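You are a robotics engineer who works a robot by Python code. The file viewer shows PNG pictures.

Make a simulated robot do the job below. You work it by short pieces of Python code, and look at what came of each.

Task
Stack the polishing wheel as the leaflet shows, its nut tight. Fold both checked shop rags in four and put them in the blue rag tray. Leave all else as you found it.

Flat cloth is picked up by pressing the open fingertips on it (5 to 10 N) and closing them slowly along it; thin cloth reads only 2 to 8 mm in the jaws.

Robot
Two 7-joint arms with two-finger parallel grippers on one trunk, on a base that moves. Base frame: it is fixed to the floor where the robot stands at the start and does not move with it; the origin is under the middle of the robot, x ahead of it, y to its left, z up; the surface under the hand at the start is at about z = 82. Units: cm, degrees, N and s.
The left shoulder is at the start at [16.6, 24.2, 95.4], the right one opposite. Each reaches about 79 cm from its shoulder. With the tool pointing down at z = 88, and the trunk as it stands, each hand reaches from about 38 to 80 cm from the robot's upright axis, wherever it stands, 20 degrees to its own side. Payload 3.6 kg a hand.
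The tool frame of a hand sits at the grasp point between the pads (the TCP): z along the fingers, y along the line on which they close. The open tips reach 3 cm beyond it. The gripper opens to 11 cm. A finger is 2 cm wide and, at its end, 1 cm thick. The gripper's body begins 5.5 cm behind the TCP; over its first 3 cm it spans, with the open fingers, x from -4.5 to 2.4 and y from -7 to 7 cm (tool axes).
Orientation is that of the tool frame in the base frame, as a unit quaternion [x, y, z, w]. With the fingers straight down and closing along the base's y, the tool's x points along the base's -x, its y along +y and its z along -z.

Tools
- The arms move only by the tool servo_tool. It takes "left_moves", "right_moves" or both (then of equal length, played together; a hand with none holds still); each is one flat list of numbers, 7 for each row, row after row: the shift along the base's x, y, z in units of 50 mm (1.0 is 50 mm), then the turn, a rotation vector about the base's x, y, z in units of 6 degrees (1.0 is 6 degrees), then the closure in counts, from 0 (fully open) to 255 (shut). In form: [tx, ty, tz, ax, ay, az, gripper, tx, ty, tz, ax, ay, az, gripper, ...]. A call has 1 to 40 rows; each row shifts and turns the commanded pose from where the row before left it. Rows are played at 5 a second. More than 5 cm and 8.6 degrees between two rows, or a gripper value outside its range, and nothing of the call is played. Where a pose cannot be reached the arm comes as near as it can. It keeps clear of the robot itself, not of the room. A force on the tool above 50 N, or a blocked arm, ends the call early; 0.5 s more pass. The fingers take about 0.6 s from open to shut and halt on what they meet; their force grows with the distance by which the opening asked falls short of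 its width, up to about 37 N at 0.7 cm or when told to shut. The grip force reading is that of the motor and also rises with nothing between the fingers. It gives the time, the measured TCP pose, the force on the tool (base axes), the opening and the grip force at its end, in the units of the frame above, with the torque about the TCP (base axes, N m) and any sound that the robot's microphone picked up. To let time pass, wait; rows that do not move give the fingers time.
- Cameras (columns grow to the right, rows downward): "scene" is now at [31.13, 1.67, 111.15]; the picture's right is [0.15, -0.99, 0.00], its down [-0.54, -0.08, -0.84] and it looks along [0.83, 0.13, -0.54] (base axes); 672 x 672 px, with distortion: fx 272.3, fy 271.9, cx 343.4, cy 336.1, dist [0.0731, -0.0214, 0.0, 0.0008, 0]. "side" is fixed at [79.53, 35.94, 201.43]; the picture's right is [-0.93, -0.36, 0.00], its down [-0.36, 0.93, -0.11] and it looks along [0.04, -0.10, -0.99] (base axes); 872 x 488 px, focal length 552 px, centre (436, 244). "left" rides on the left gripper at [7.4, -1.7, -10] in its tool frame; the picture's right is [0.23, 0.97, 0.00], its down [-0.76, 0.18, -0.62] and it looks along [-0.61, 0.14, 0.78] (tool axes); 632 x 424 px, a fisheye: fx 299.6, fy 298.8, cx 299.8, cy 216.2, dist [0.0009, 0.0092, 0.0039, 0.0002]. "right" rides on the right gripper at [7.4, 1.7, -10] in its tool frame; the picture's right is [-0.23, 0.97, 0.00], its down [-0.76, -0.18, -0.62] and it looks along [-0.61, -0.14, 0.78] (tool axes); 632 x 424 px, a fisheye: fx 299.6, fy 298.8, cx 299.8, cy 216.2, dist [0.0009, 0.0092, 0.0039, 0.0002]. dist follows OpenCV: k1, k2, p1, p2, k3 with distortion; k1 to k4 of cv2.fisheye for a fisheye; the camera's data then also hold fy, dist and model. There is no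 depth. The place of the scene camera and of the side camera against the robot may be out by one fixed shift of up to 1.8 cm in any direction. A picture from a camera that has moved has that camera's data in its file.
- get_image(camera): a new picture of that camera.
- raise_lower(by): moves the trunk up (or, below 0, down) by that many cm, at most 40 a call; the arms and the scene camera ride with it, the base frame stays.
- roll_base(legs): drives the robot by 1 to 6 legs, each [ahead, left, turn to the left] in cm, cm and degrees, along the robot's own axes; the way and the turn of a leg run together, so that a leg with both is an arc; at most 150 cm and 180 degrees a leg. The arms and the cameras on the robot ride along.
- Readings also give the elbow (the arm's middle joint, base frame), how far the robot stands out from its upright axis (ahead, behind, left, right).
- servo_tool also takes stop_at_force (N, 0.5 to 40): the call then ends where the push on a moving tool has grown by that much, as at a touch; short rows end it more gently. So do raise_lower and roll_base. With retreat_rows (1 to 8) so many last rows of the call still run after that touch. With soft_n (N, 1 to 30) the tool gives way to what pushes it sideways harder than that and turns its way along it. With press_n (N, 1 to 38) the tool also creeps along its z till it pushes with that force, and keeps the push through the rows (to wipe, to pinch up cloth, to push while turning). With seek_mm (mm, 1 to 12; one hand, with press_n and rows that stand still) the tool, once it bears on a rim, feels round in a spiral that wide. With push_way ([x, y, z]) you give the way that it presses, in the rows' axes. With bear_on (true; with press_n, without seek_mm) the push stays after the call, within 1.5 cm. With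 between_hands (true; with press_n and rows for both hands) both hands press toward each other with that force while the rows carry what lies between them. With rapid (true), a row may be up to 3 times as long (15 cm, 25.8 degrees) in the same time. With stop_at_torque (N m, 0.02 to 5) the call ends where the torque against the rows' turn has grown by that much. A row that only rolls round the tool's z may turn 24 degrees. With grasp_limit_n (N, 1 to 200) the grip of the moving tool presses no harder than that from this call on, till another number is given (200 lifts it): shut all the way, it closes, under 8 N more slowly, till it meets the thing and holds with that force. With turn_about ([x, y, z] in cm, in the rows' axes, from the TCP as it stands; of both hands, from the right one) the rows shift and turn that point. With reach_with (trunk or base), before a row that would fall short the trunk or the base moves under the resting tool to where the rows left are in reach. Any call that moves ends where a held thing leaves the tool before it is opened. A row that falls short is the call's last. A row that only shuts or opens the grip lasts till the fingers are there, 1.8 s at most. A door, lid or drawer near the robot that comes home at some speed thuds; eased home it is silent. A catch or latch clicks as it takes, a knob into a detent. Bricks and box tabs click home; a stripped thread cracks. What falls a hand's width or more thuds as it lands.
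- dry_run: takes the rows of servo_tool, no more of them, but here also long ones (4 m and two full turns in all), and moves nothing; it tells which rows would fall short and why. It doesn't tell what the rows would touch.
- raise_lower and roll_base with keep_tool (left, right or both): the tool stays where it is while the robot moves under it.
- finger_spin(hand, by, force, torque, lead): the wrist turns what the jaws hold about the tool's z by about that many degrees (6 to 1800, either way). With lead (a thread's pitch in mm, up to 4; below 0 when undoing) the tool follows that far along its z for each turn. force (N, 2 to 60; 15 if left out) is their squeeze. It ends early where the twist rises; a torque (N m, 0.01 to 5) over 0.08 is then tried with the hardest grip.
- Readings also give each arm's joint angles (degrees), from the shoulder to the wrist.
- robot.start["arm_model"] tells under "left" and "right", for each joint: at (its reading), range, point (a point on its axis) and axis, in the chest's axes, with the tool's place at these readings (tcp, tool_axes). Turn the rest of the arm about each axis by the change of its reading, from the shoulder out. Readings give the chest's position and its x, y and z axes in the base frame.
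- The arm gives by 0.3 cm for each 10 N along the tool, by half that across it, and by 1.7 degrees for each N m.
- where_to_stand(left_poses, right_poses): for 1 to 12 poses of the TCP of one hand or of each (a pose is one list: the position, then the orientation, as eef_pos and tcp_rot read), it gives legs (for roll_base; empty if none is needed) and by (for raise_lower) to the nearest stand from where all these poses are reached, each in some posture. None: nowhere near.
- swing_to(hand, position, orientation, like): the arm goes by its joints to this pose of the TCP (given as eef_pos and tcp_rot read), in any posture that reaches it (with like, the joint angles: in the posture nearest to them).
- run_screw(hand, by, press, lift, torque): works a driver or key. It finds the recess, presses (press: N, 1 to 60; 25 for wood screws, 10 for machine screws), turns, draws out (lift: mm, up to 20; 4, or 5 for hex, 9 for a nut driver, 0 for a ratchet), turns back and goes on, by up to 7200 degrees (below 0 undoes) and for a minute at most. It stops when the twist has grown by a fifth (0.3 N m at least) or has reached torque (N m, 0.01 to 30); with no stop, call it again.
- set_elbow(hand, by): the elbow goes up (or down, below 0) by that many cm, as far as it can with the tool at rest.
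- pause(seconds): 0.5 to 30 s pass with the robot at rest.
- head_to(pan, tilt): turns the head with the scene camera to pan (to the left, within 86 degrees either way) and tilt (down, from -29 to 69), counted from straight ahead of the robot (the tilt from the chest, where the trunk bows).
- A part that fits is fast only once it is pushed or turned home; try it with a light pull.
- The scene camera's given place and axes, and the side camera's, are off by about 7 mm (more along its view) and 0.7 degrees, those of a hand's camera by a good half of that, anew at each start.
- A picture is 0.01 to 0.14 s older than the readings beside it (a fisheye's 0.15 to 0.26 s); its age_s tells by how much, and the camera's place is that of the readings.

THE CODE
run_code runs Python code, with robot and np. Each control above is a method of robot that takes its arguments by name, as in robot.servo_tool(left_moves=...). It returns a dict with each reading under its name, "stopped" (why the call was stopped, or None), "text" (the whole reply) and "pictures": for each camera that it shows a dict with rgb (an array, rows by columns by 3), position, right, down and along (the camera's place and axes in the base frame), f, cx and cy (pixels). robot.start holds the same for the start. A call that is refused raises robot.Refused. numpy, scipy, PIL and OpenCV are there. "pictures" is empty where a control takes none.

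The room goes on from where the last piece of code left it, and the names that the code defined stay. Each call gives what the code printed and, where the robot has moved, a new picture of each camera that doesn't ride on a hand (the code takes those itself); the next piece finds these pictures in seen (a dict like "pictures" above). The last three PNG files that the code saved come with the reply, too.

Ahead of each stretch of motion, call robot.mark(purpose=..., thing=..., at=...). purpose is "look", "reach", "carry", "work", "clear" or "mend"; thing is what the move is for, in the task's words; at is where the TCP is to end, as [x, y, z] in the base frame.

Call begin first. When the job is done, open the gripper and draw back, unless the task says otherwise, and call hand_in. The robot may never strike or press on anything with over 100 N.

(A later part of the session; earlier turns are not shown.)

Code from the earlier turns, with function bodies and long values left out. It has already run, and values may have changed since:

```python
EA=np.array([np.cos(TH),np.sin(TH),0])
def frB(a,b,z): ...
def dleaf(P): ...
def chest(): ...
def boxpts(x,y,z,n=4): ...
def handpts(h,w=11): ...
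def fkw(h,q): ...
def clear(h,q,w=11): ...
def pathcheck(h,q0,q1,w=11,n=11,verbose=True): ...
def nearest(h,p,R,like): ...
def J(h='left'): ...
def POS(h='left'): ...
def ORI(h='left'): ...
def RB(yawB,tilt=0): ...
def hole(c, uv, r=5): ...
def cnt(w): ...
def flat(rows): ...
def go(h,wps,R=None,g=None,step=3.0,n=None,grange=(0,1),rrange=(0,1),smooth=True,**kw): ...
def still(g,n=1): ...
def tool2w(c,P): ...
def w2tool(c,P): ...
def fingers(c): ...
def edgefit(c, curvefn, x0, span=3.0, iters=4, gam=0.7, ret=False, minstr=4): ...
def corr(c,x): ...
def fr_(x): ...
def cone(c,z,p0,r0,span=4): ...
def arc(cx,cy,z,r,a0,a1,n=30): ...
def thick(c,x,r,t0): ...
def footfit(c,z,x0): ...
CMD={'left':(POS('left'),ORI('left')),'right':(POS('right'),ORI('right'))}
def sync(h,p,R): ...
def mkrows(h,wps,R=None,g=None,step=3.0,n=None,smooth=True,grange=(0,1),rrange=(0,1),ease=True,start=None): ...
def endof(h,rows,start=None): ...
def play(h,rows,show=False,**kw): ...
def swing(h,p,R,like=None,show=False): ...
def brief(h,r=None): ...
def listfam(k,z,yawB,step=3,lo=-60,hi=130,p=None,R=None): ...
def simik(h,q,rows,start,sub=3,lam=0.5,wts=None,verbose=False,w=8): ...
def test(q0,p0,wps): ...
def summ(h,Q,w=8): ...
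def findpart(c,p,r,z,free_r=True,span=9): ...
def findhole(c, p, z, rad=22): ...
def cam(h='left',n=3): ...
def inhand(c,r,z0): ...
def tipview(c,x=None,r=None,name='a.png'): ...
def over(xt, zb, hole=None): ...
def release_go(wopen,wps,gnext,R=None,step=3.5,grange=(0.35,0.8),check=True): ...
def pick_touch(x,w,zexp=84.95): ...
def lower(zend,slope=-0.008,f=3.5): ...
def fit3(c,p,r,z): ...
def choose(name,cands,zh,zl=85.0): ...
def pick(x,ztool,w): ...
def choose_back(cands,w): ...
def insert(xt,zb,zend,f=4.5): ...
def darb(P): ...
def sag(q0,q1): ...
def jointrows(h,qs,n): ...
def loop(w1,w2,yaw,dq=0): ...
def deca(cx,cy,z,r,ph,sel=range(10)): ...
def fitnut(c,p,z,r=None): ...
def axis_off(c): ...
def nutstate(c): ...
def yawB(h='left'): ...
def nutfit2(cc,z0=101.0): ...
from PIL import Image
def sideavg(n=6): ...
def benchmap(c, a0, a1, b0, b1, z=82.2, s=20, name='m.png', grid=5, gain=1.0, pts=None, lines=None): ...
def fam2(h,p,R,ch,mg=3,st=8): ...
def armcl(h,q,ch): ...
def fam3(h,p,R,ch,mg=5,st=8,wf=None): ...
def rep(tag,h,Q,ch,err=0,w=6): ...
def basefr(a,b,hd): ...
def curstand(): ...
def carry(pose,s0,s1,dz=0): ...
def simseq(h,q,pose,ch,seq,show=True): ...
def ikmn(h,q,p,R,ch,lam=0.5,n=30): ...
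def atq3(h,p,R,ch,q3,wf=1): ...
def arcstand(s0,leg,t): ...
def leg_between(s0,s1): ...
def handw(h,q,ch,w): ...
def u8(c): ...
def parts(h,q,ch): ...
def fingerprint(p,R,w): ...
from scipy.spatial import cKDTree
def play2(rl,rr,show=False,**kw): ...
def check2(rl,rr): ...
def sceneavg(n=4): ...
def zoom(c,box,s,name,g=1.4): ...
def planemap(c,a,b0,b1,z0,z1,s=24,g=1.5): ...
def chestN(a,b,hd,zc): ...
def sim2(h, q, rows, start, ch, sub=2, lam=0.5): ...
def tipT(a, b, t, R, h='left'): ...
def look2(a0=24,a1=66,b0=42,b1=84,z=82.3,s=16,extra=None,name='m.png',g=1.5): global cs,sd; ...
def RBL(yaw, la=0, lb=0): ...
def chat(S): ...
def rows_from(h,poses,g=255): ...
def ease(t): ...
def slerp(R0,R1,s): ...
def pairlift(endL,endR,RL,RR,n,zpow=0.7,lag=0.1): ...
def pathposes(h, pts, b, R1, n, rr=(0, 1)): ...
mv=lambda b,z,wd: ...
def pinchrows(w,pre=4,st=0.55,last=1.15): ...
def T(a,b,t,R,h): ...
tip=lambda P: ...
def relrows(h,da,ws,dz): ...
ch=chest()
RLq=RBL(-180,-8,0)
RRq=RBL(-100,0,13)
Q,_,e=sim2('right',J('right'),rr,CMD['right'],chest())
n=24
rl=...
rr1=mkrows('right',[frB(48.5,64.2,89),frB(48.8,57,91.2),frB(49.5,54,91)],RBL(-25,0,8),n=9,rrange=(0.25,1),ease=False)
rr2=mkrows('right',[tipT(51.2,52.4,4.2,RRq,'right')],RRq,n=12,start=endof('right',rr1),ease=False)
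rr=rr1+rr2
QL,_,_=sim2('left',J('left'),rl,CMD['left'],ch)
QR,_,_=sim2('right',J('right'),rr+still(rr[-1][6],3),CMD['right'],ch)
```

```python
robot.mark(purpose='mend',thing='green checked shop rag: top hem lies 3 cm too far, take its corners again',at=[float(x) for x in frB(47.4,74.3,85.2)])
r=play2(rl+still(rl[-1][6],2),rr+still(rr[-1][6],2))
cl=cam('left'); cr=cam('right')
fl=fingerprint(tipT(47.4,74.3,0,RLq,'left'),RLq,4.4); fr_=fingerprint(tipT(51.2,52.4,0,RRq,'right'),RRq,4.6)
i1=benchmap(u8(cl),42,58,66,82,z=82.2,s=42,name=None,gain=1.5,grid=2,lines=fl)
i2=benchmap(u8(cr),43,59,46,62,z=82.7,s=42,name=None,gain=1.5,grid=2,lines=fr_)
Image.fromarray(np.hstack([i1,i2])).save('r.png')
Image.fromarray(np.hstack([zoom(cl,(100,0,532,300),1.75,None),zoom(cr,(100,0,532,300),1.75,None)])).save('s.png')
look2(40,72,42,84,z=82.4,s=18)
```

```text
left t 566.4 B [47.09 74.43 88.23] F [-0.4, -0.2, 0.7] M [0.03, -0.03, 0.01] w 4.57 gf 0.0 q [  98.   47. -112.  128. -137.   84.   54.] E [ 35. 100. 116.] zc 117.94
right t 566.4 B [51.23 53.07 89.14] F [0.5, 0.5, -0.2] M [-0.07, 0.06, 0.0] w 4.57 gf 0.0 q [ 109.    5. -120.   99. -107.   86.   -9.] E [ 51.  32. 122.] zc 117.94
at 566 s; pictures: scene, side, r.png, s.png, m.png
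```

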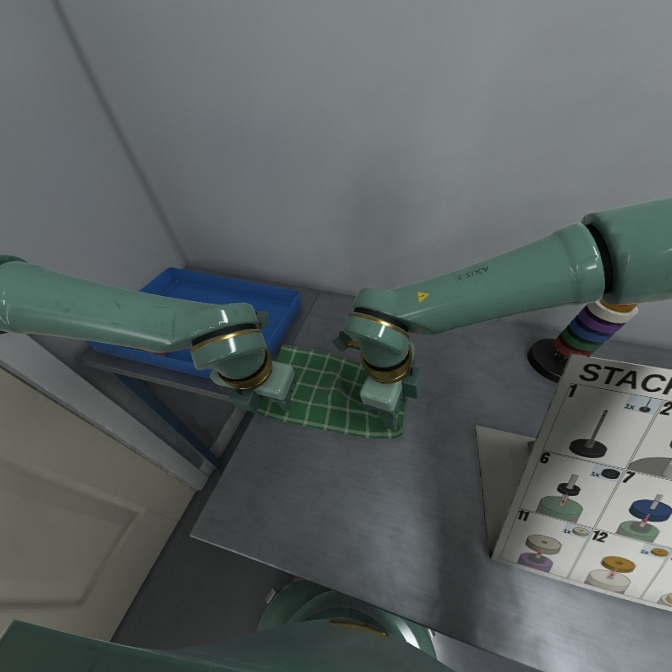

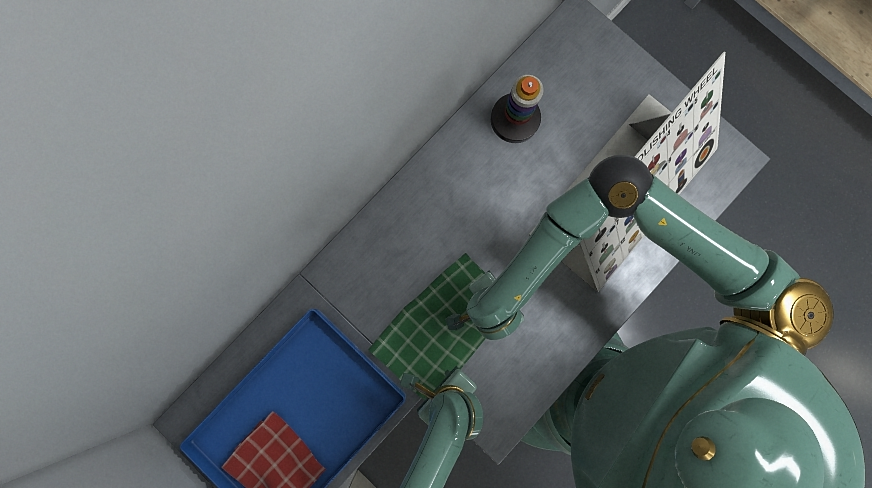

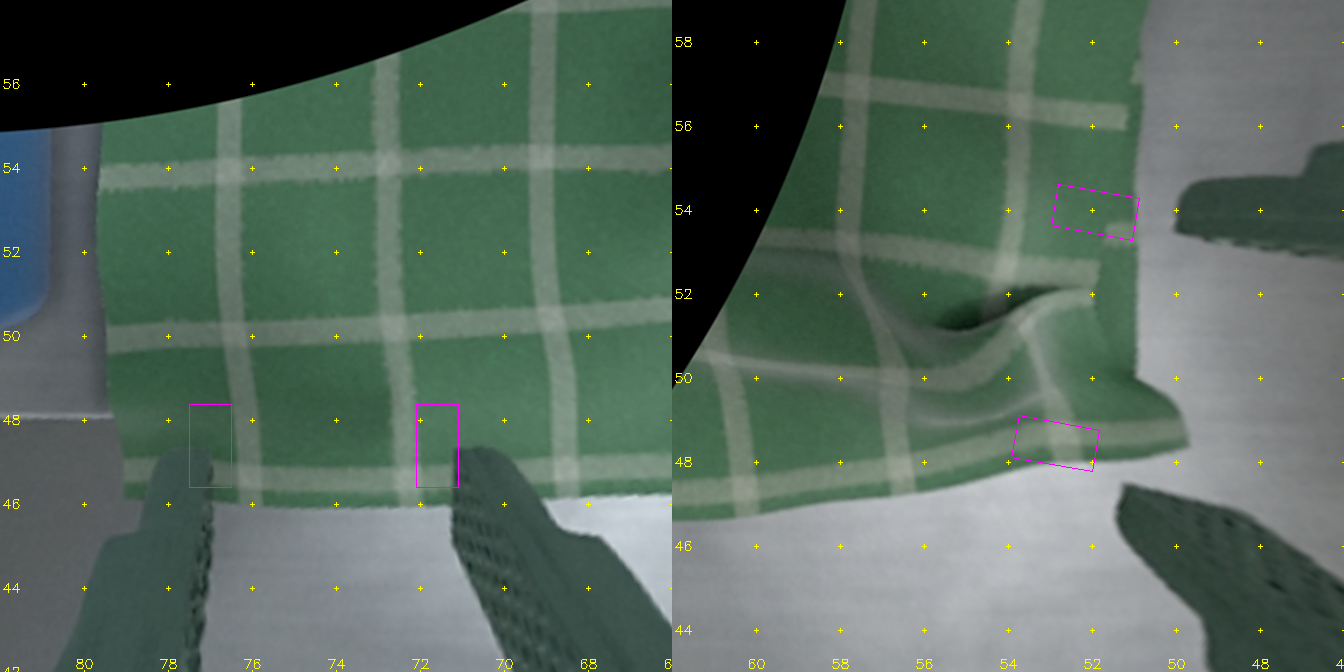

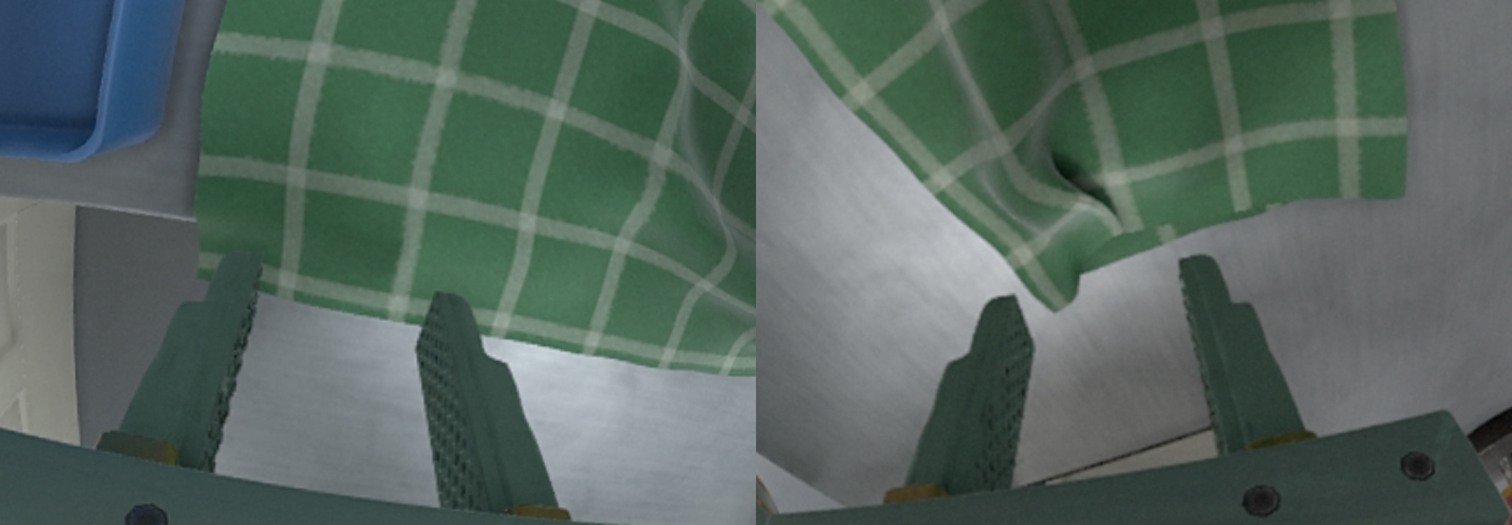

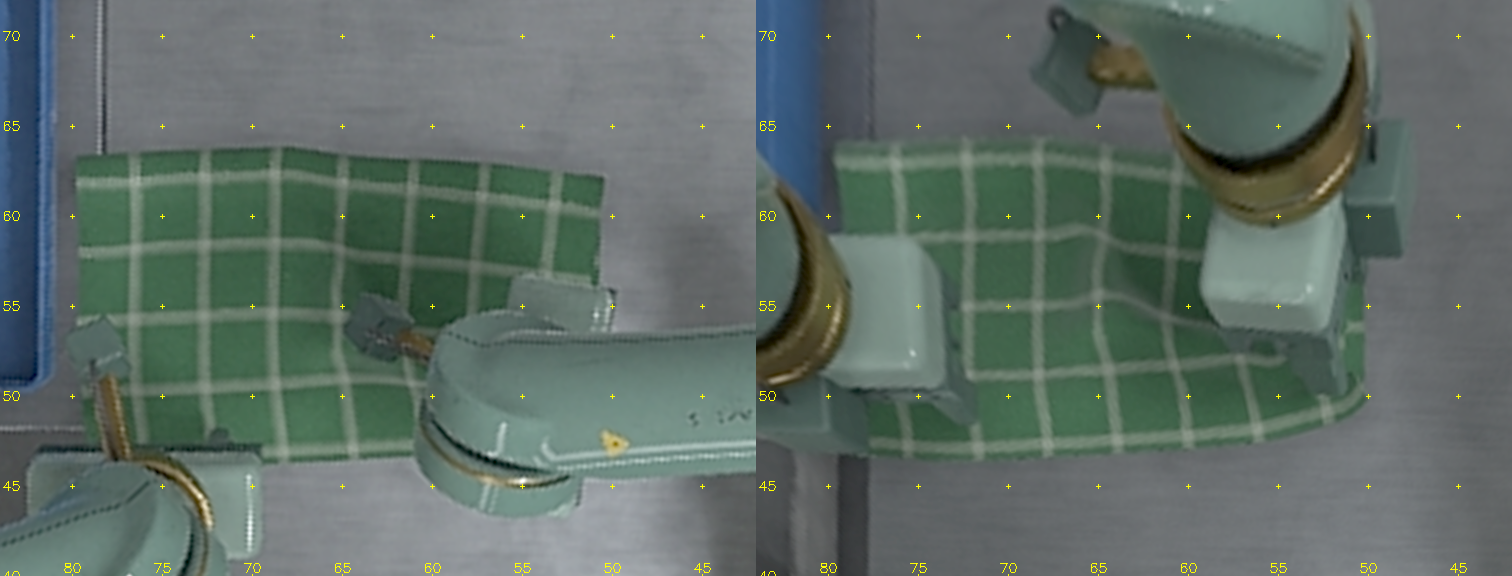

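```python
CMD['right']=(POS('right'),ORI('right')); CMD['left']=(POS('left'),ORI('left'))
rl=mkrows('left',[tipT(47.55,74.05,0.75,RLq,'left')],RLq,n=5,g=cnt(4.5))
rr=mkrows('right',[tipT(51.1,53.2,0.65,RRq,'right')],RRq,n=5,g=cnt(3.9),grange=(0,0.4))
check2(rl,rr); print(parts('right',sim2('right',J('right'),rr,CMD['right'],chest())[0][-1],chest()))
r=play2(rl+still(rl[-1][6],1),rr+still(rr[-1][6],1))
cl=cam('left'); cr=cam('right')
Image.fromarray(np.hstack([zoom(cl,(150,40,470,280),2.4,None),zoom(cr,(180,40,500,280),2.4,None)])).save('s.png')
```

```text
chk        l q [  95.   46. -113.  125. -140.   82.   56.] E [ 35. 100. 115.] mg 17(j4) arm 30.5 hand 29.5 wall 29.2 arb 49.7 err 0.00
chk        r q [ 105.    2. -122.   96. -109.   84.   -8.] E [ 51.  33. 119.] mg 25(j3) arm 3.5 hand 13.7 wall 26.7 arb 31.2 err 0.00
n 5 hand-hand min 3.6 end 3.6 elbow/leaflet min [11.1 11.2  8.   8. ]
[11.1 11.2  8.   8. ]
left t 568.1 B [47.13 74.1  85.57] F [-0.4, -0.4, 0.9] M [0.06, -0.02, 0.02] w 4.57 gf 0.0 q [  94.   46. -113.  125. -140.   82.   56.] E [ 35. 100. 115.] zc 117.94
right t 568.1 B [51.05 53.9  85.83] F [0.6, 0.5, -0.2] M [-0.06, 0.08, -0.01] w 3.89 gf 0.1 q [ 105.    2. -122.   96. -109.   84.   -8.] E [ 51.  34. 120.] zc 117.94
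at 568 s; pictures: scene, side, s.png
```

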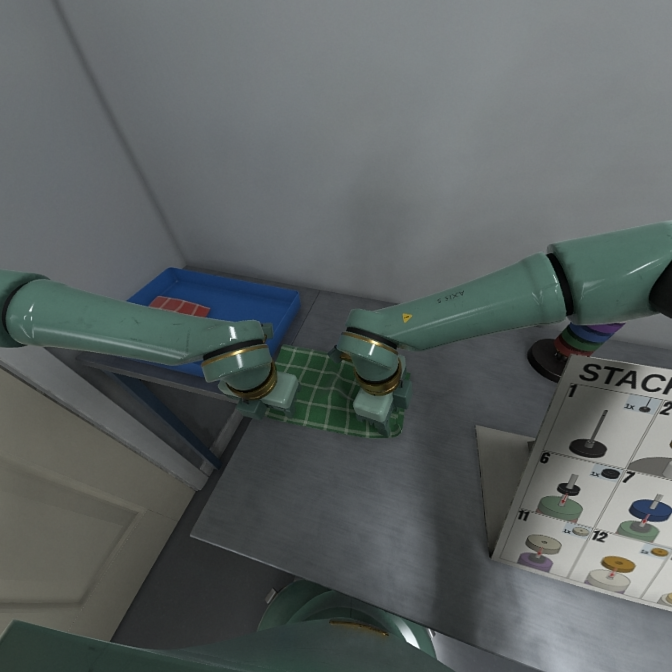

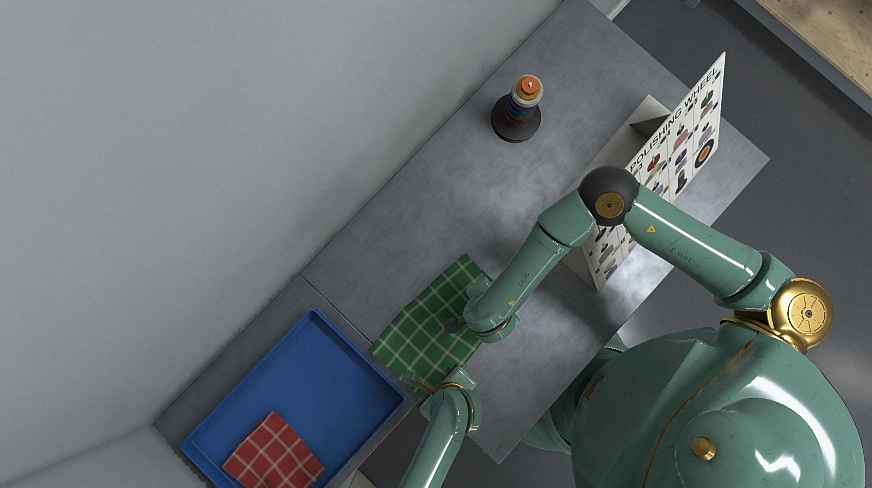

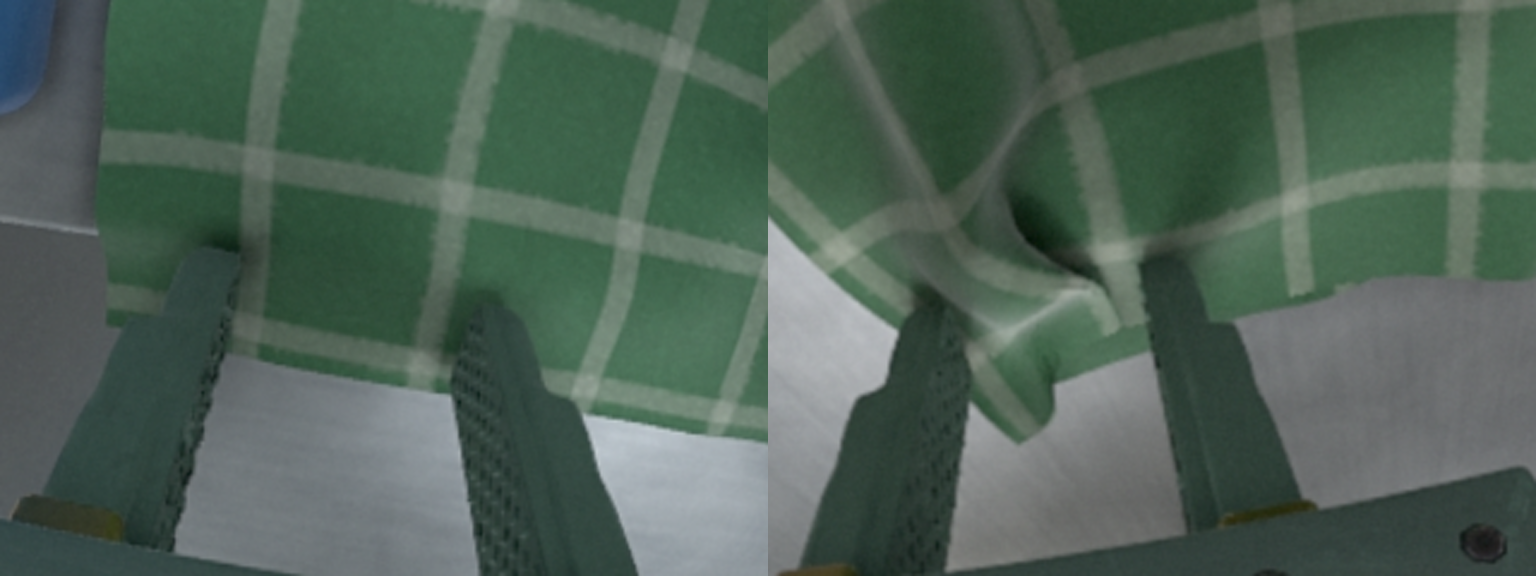

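```python
r=play('right',still(cnt(3.3),1)+still(cnt(2.7),1)+still(cnt(2.1),1)+still(cnt(1.6),1)+still(255,3))
r=play('left',pinchrows(4.57,4,0.5,1.3),press_n=6)
cl=cam('left'); cr=cam('right')
Image.fromarray(np.hstack([zoom(cl,(150,40,470,280),2.4,None),zoom(cr,(180,40,500,280),2.4,None)])).save('s.png')
```

```text
right t 570.5 B [51.05 53.87 85.92] F [1.1, 0.7, 1.9] M [-0.07, 0.08, -0.01] w 0.25 gf 37.5 q [ 105.    2. -122.   96. -109.   84.   -8.] E [ 51.  33. 120.] zc 117.94
left t 574.9 B [47.26 73.99 85.07] F [-1.1, -2.8, 4.1] M [-0.02, 0.0, 0.02] w 0.25 gf 37.0 q [  93.   45. -113.  124. -140.   82.   56.] E [ 36. 100. 114.] zc 117.94
at 575 s; pictures: scene, side, s.png
```

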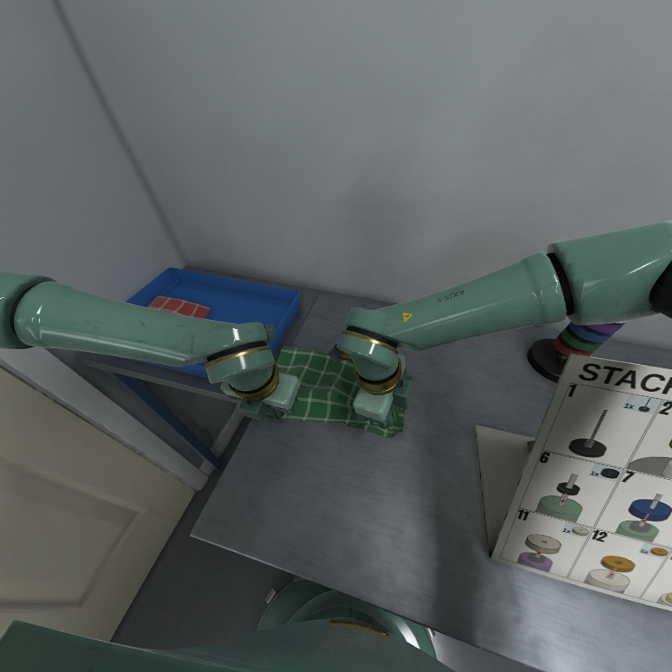

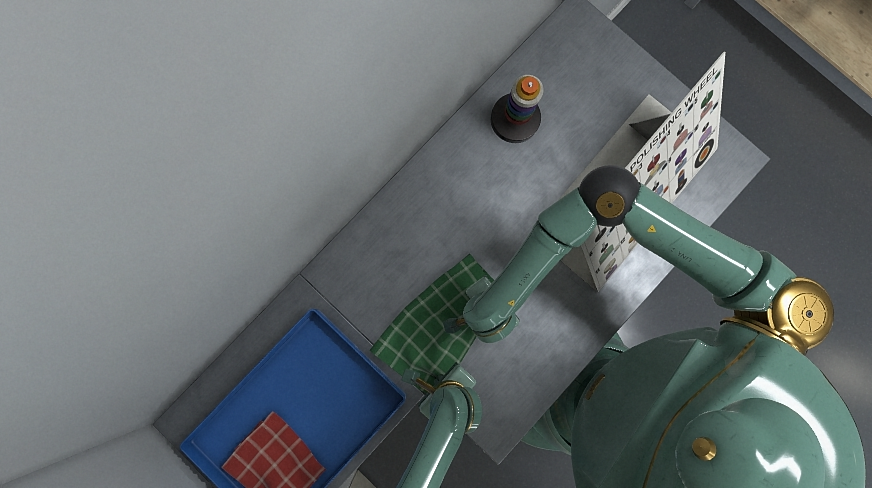

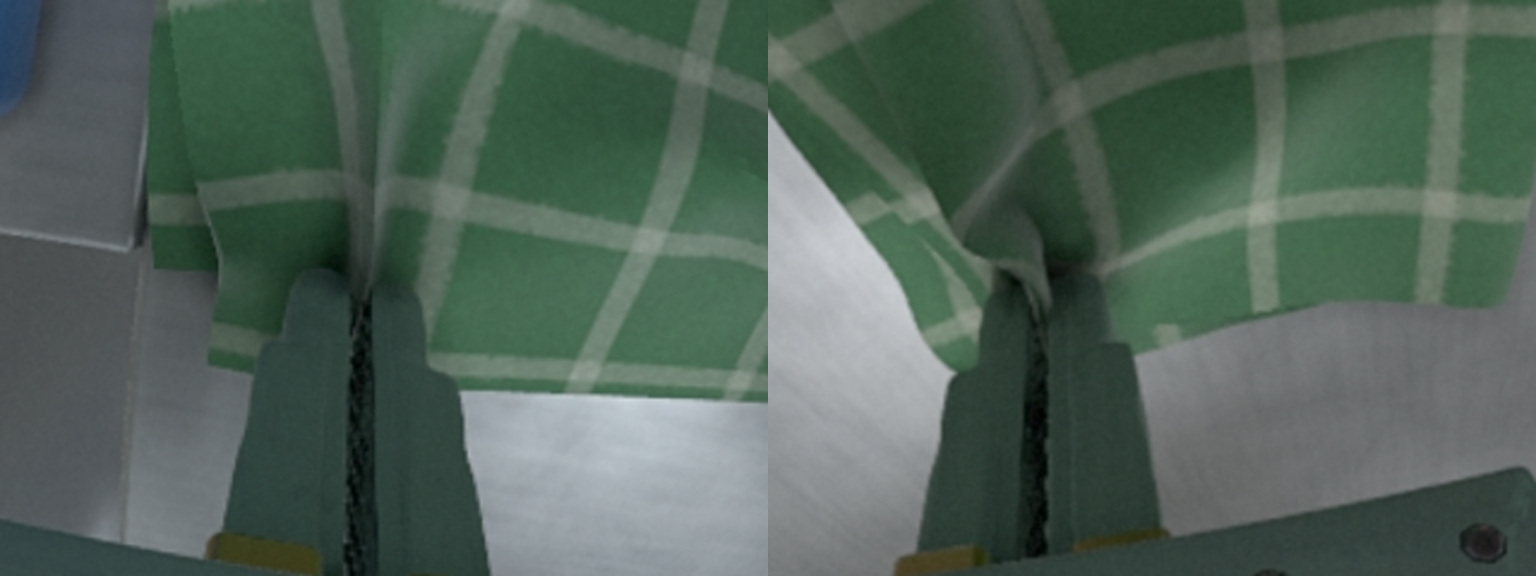

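```python
i1=benchmap(u8(cl),42,58,66,82,z=82.1,s=42,name=None,gain=1.6,grid=2)
i2=benchmap(u8(cr),43,59,46,62,z=82.5,s=42,name=None,gain=1.6,grid=2)
Image.fromarray(np.hstack([i1,i2])).save('r.png')
look2(40,72,42,84,z=82.4,s=18)
brief('right')
```

```text
right t 574.9 B [51.04 53.91 85.93] F [0.8, 2.3, 1.7] M [0.0, 0.09, -0.01] w 0.25 gf 37.0 q [ 105.    2. -122.   96. -108.   84.   -8.] E [ 51.  33. 120.] zc 117.94
at 575 s; pictures: r.png, m.png
```

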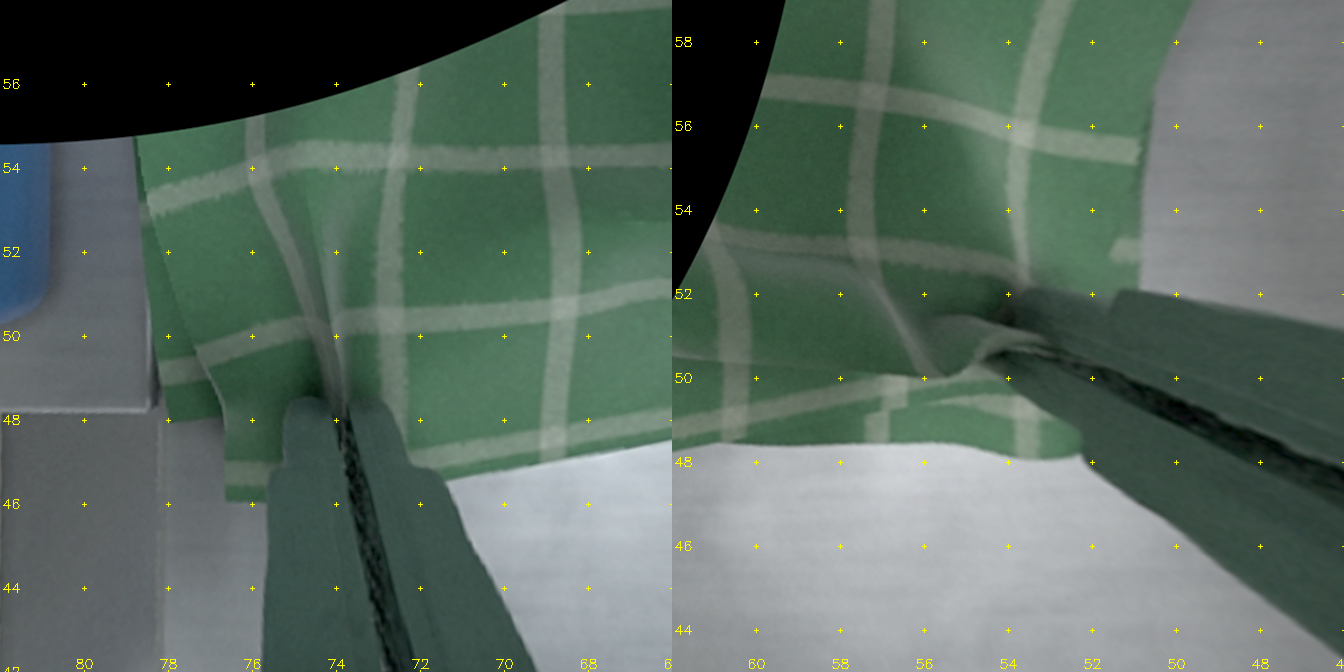

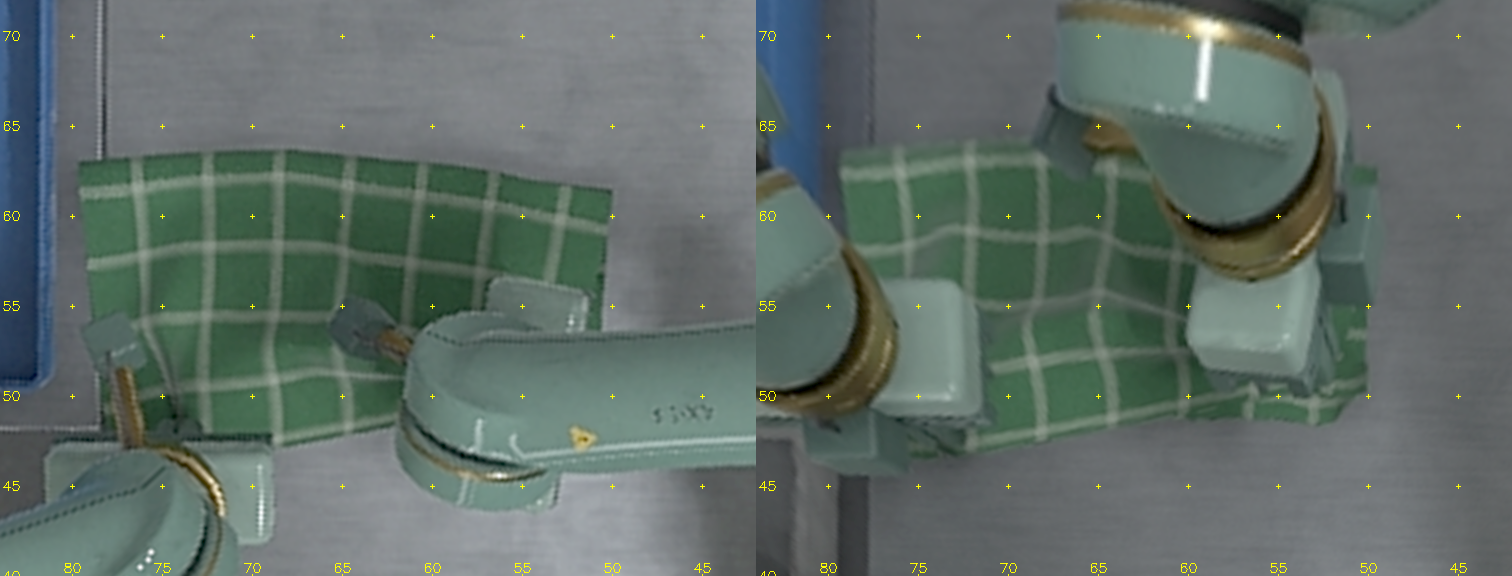

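```python
CMD['right']=(POS('right'),ORI('right')); CMD['left']=(POS('left'),ORI('left'))
n=20
RL1=RBL(-180,-8,0); RR1=RBL(-100,0,0)
PL=pathposes('left',[(48.6,73.8,3.2),(53.5,73.85,8.8),(59,73.9,12.7),(64,73.9,15)],0,RL1,n)
PR=pathposes('right',[(51.9,53.5,2.9),(55.5,53.55,6.9),(60,53.6,9.9),(64,53.6,11.5)],0,RR1,n,rr=(0.1,0.8))
rl=rows_from('left',PL); rr=rows_from('right',PR); check2(rl,rr)
print([round(float(np.linalg.norm(tip(a)-tip(b))),1) for a,b in zip(PL,PR)], np.linalg.norm(tip(CMD['left'])-tip(CMD['right'])))
```

```text
chk        l q [ 109.   32. -103.   90. -115.   92.   23.] E [ 40.  94. 122.] mg 19(j4) arm 30.2 hand 29.2 wall 12.8 arb 44.4 err 0.00
chk        r q [ 112.   11. -114.   78.  -98.   86.  -36.] E [ 51.  29. 124.] mg 25(j2) arm 4.0 hand 13.9 wall 14.0 arb 26.4 err 0.00
n 20 hand-hand min 2.9 end 3.3 elbow/leaflet min [11.4 11.6  8.5  8.5]
[20.9, 20.8, 20.6, 20.6, 20.5, 20.5, 20.5, 20.5, 20.5, 20.5, 20.5, 20.5, 20.5, 20.5, 20.5, 20.5, 20.5, 20.5, 20.5, 20.5] 21.033638774928907
at 575 s; pictures: none, as the robot has not moved
```

```python
robot.mark(purpose='mend',thing='green checked shop rag: peel the top layer back and lay it hem on hem',at=[float(x) for x in PL[-1][0]])
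r=play2(rl+still(255,2),rr+still(255,2))
look2(42,74,42,84,z=82.2,s=18)
cl=cam('left'); cr=cam('right')
Image.fromarray(np.hstack([zoom(cl,(0,0,632,424),1.2,None),zoom(cr,(0,0,632,424),1.2,None)])).save('r.png')
```

```text
left t 579.6 B [63.63 73.99 99.7 ] F [-0.6, -0.6, 0.4] M [0.05, -0.04, 0.01] w 0.25 gf 37.0 q [ 109.   32. -102.   91. -116.   93.   24.] E [ 40.  94. 122.] zc 117.94
right t 579.6 B [64.07 53.58 96.66] F [0.5, 0.7, 0.0] M [-0.07, 0.02, 0.0] w 0.25 gf 37.1 q [ 112.   11. -114.   78.  -98.   86.  -36.] E [ 51.  29. 124.] zc 117.94
at 580 s; pictures: scene, side, m.png, r.png
```

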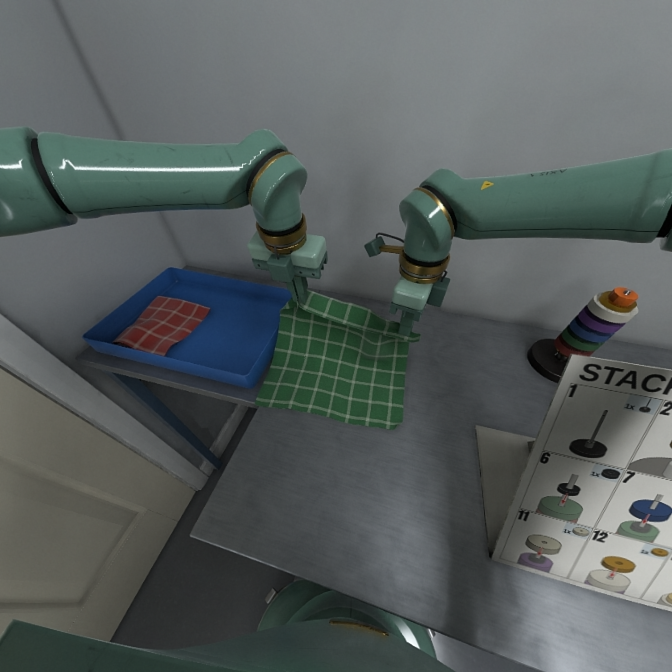

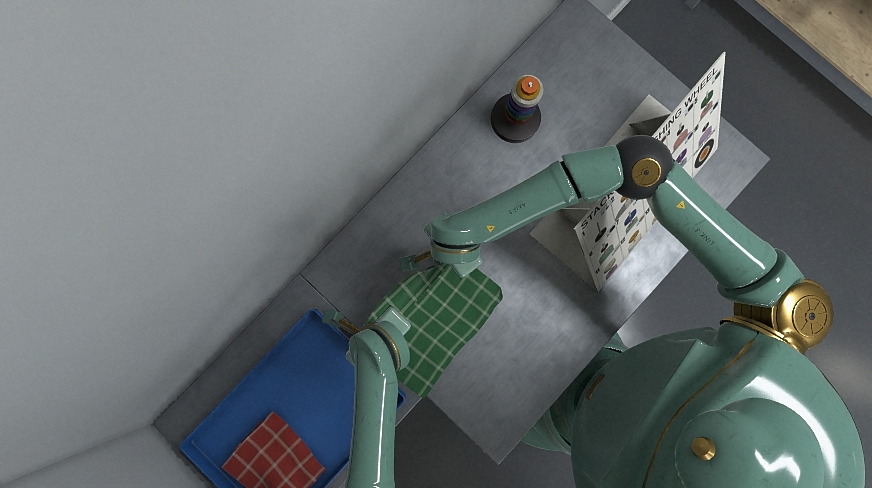

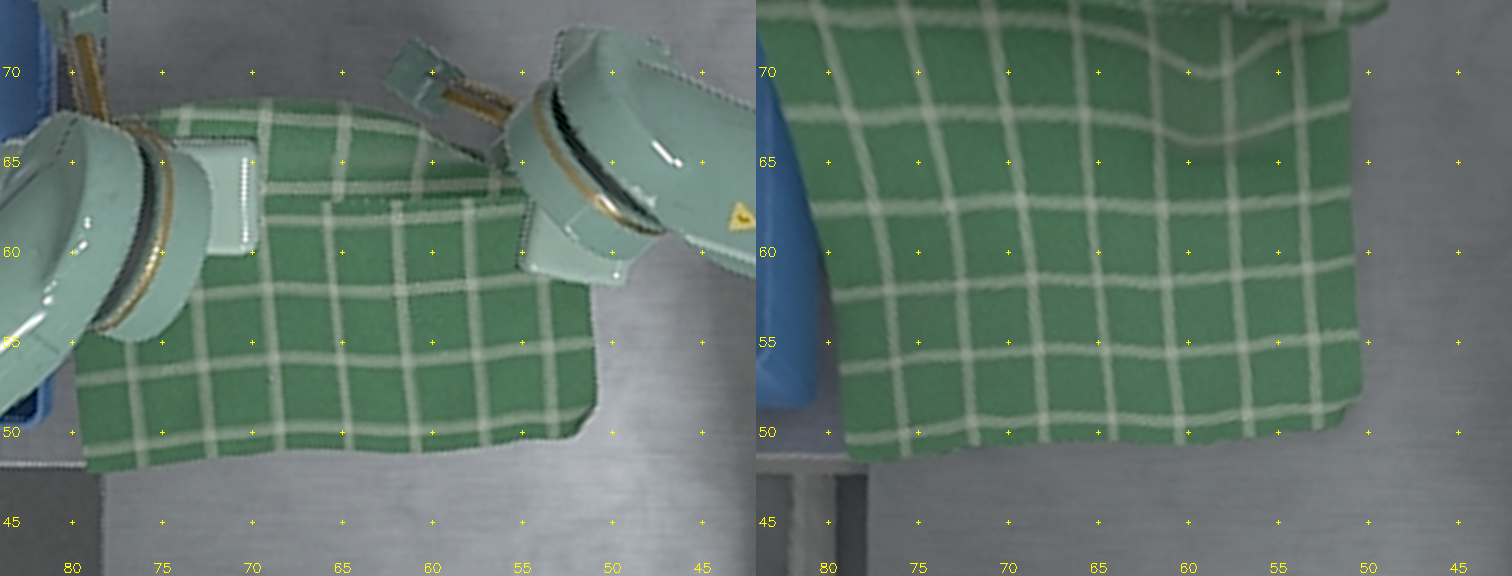

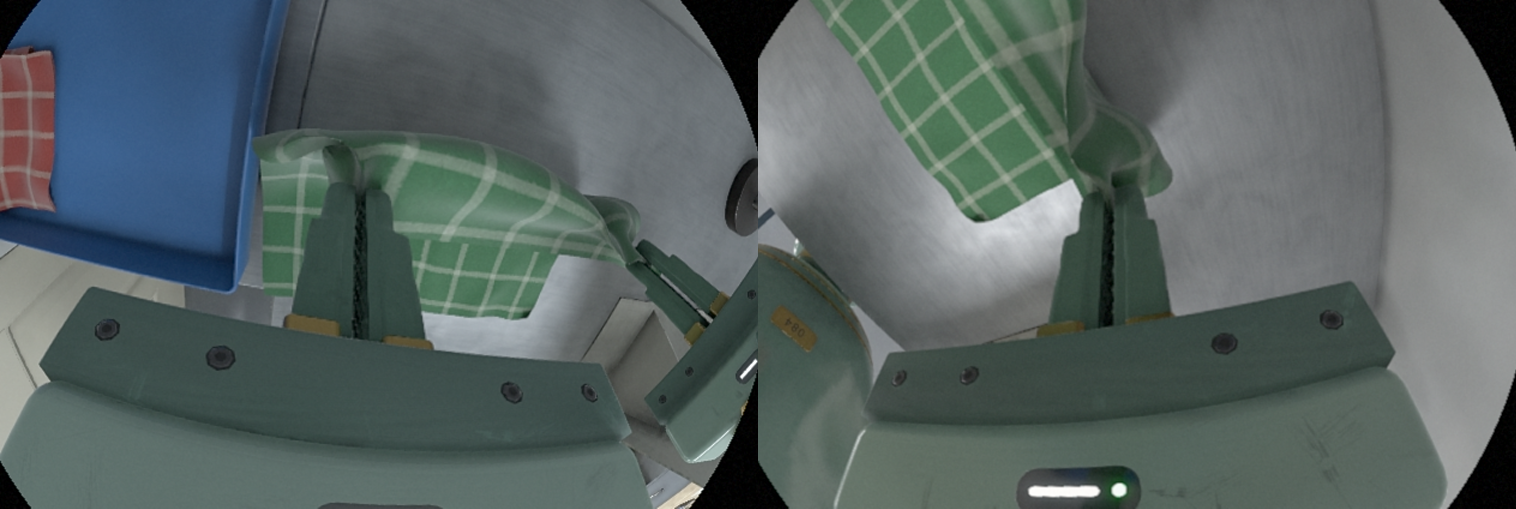

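```python
CMD['right']=(POS('right'),ORI('right')); CMD['left']=(POS('left'),ORI('left'))
n=18
RL2=RBL(-180,-6,0); RR2=RBL(-100,0,8)
PL=pathposes('left',[(62.6,73.85,13.2),(59.3,73.8,10.6),(55,73.75,7.0),(51.9,73.7,3.6)],0,RL2,n)
PR=pathposes('right',[(63.5,53.7,9.5),(61.7,53.8,7.0),(59,53.85,4.6),(57,53.9,2.7)],0,RR2,n,rr=(0.3,1))
rl=rows_from('left',PL); rr=rows_from('right',PR); check2(rl,rr)
print([round(float(np.linalg.norm(tip(a)-tip(b))),1) for a,b in zip(PL,PR)])
r=play2(rl+still(255,2),rr+still(255,2))
look2(42,74,42,84,z=82.4,s=18)
cl=cam('left'); cr=cam('right')
Image.fromarray(np.hstack([zoom(cl,(0,0,632,424),1.2,None),zoom(cr,(0,0,632,424),1.2,None)])).save('r.png')
```

```text
chk        l q [  97.   42. -108.  117. -130.   85.   46.] E [ 37.  98. 116.] mg 27(j4) arm 29.9 hand 29.2 wall 13.2 arb 44.4 err 0.00
chk        r q [ 106.    6. -120.   87. -105.   83.  -19.] E [ 51.  32. 120.] mg 27(j3) arm 5.0 hand 15.4 wall 13.9 arb 26.4 err 0.00
n 18 hand-hand min 3.3 end 4.6 elbow/leaflet min [11.6 11.8  9.5  9.3]
[20.6, 20.5, 20.4, 20.4, 20.4, 20.4, 20.4, 20.4, 20.4, 20.4, 20.4, 20.4, 20.4, 20.4, 20.5, 20.5, 20.5, 20.5]
left t 583.9 B [51.55 73.64 88.47] F [-0.2, -0.7, 0.6] M [0.06, -0.02, 0.03] w 0.25 gf 36.9 q [  98.   42. -108.  117. -130.   84.   46.] E [ 37.  98. 116.] zc 117.89
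right t 583.9 B [56.95 54.3  87.88] F [0.6, 0.6, 0.1] M [-0.04, 0.07, 0.0] w 0.25 gf 37.5 q [ 106.    6. -120.   88. -106.   82.  -18.] E [ 51.  32. 120.] zc 117.89
at 584 s; pictures: scene, side, m.png, r.png
```

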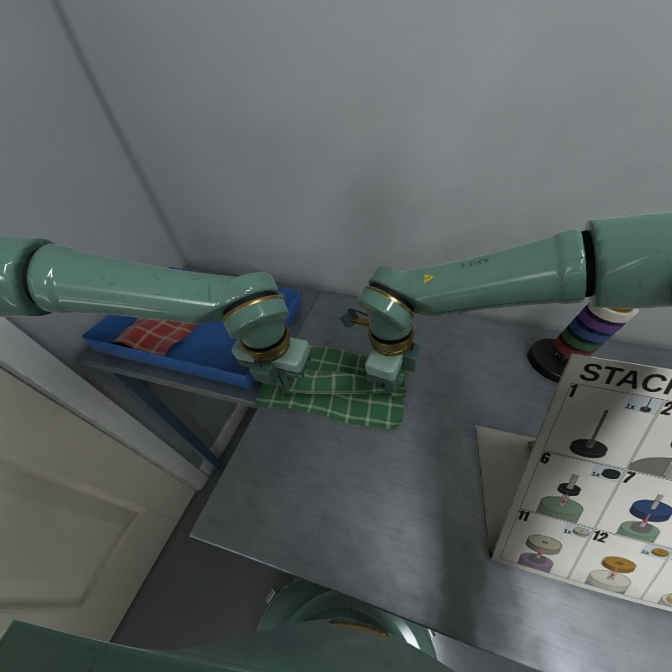

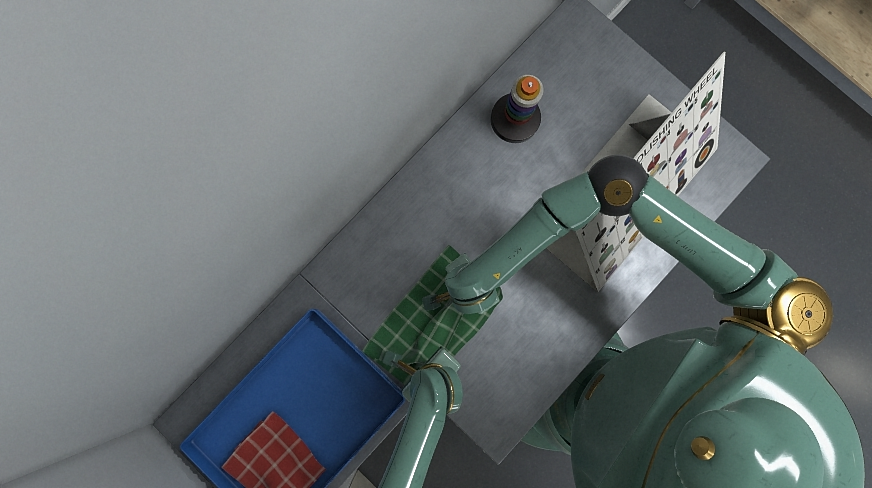

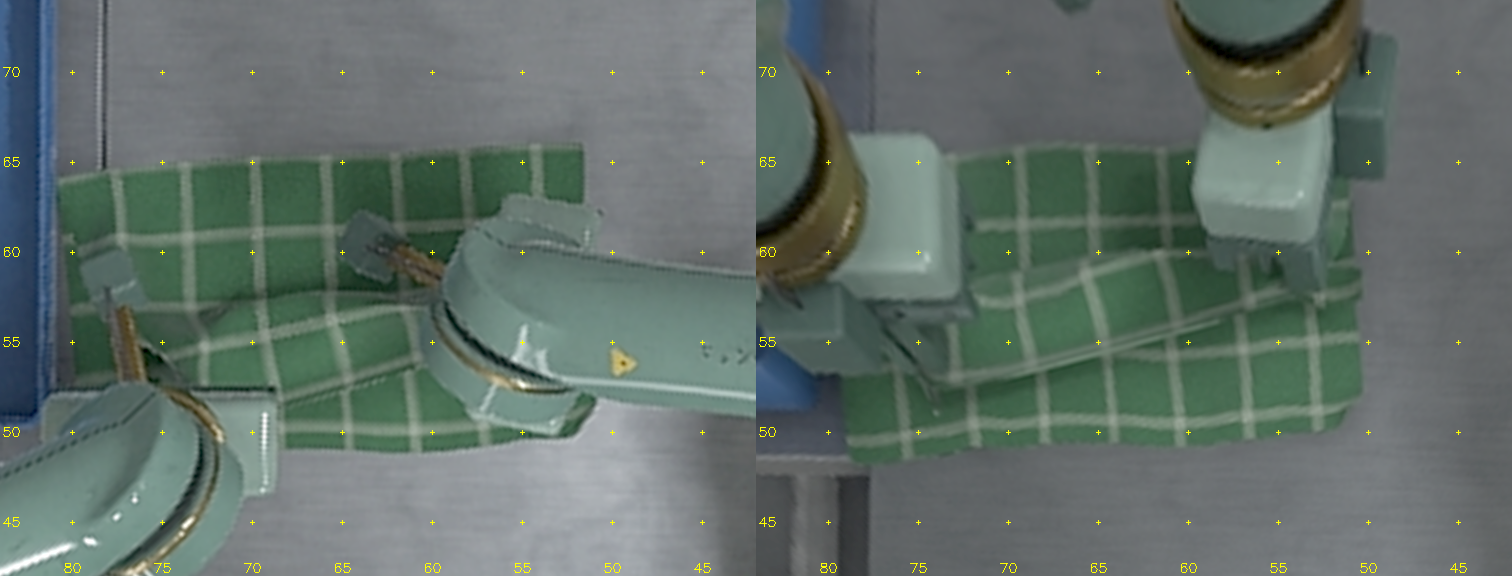

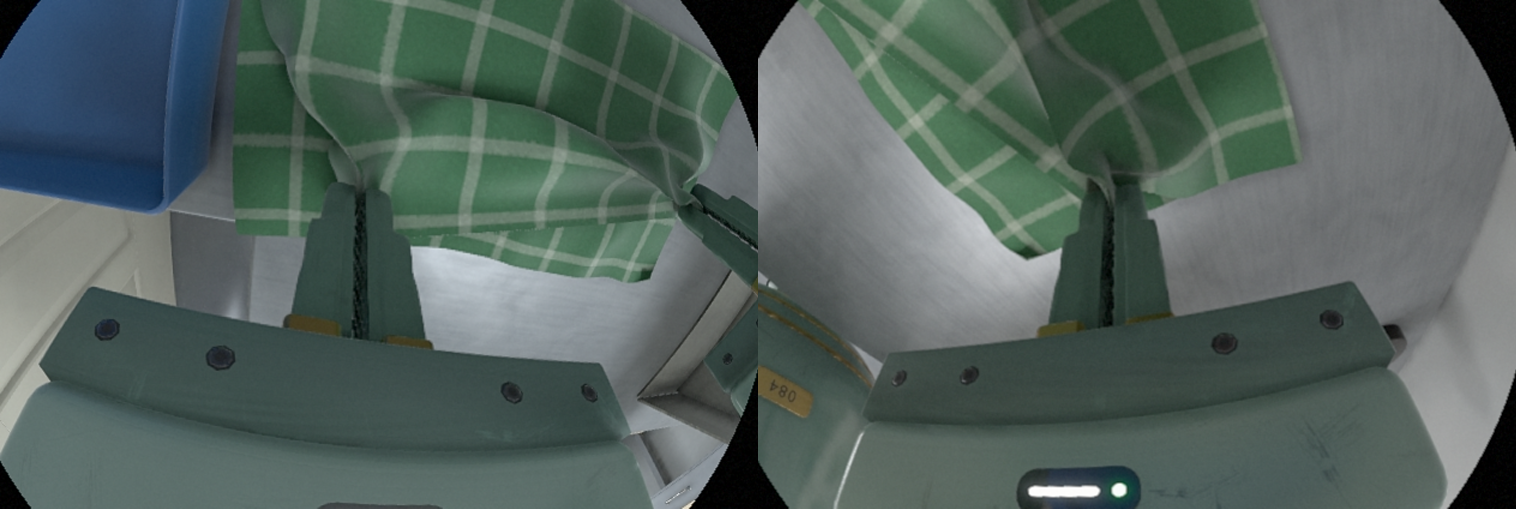

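```python
CMD['right']=(POS('right'),ORI('right')); CMD['left']=(POS('left'),ORI('left'))
n=6
RR3=RBL(-98,20,10)
PL=pathposes('left',[(50.1,73.9,2.5)],0,RL2,n)
PR=pathposes('right',[(55.5,54.1,3.1)],0,RR3,n)
rl=rows_from('left',PL); rr=rows_from('right',PR)
print([round(float(np.linalg.norm(tip(a)-tip(b))),1) for a,b in zip(PL,PR)])
rel=[list((-0.9*np.array(EA)[:3]+np.array([0,0,0.35]))/5)+[0,0,0,cnt(7.5)] for i in range(3)]
rel[0][:3]=[0,0,0]
check2(rl,rr+rel); print(parts('right',sim2('right',J('right'),rr+rel,CMD['right'],chest())[0][-1],chest()))
```

```text
[20.4, 20.4, 20.5, 20.5, 20.5, 20.5]
chk        l q [  97.   44. -110.  120. -133.   84.   49.] E [ 36.  99. 116.] mg 24(j4) arm 29.9 hand 29.2 wall 24.7 arb 47.4 err 0.00
chk        r q [ 103.    3. -118.   74.  -91.   96.  -42.] E [ 51.  33. 118.] mg 24(j2) arm 3.8 hand 16.0 wall 18.3 arb 29.3 err 0.00
n 9 hand-hand min 5.0 end 5.9 elbow/leaflet min [9.3 9.3 8.5 9.3]
[ 9.9 10.   9.   9.5]
at 584 s; pictures: none, as the robot has not moved
```

```python
r=play2(rl+still(255,1),rr+still(255,1))
r=play('right',rel+still(cnt(7.5),2))
look2(42,74,42,84,z=82.4,s=18)
cl=cam('left'); cr=cam('right')
Image.fromarray(np.hstack([zoom(cl,(0,0,632,424),1.2,None),zoom(cr,(0,0,632,424),1.2,None)])).save('r.png')
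```

```text
left t 585.5 B [49.79 73.92 87.43] F [-0.5, -0.5, 0.8] M [0.05, -0.06, 0.02] w 0.25 gf 37.0 q [  96.   44. -110.  120. -133.   84.   49.] E [ 36.  99. 116.] zc 117.89
right t 585.5 B [56.49 54.72 88.19] F [0.6, 0.6, -0.6] M [-0.08, 0.05, 0.02] w 0.25 gf 37.2 q [ 101.    1. -119.   68.  -90.   98.  -46.] E [ 51.  34. 118.] zc 117.89
right t 587.1 B [54.74 54.59 88.83] F [0.7, 0.4, -0.4] M [-0.04, 0.1, 0.01] w 7.45 gf 0.0 q [ 103.    3. -118.   74.  -91.   97.  -42.] E [ 51.  33. 118.] zc 117.88
at 587 s; pictures: scene, side, m.png, r.png
```

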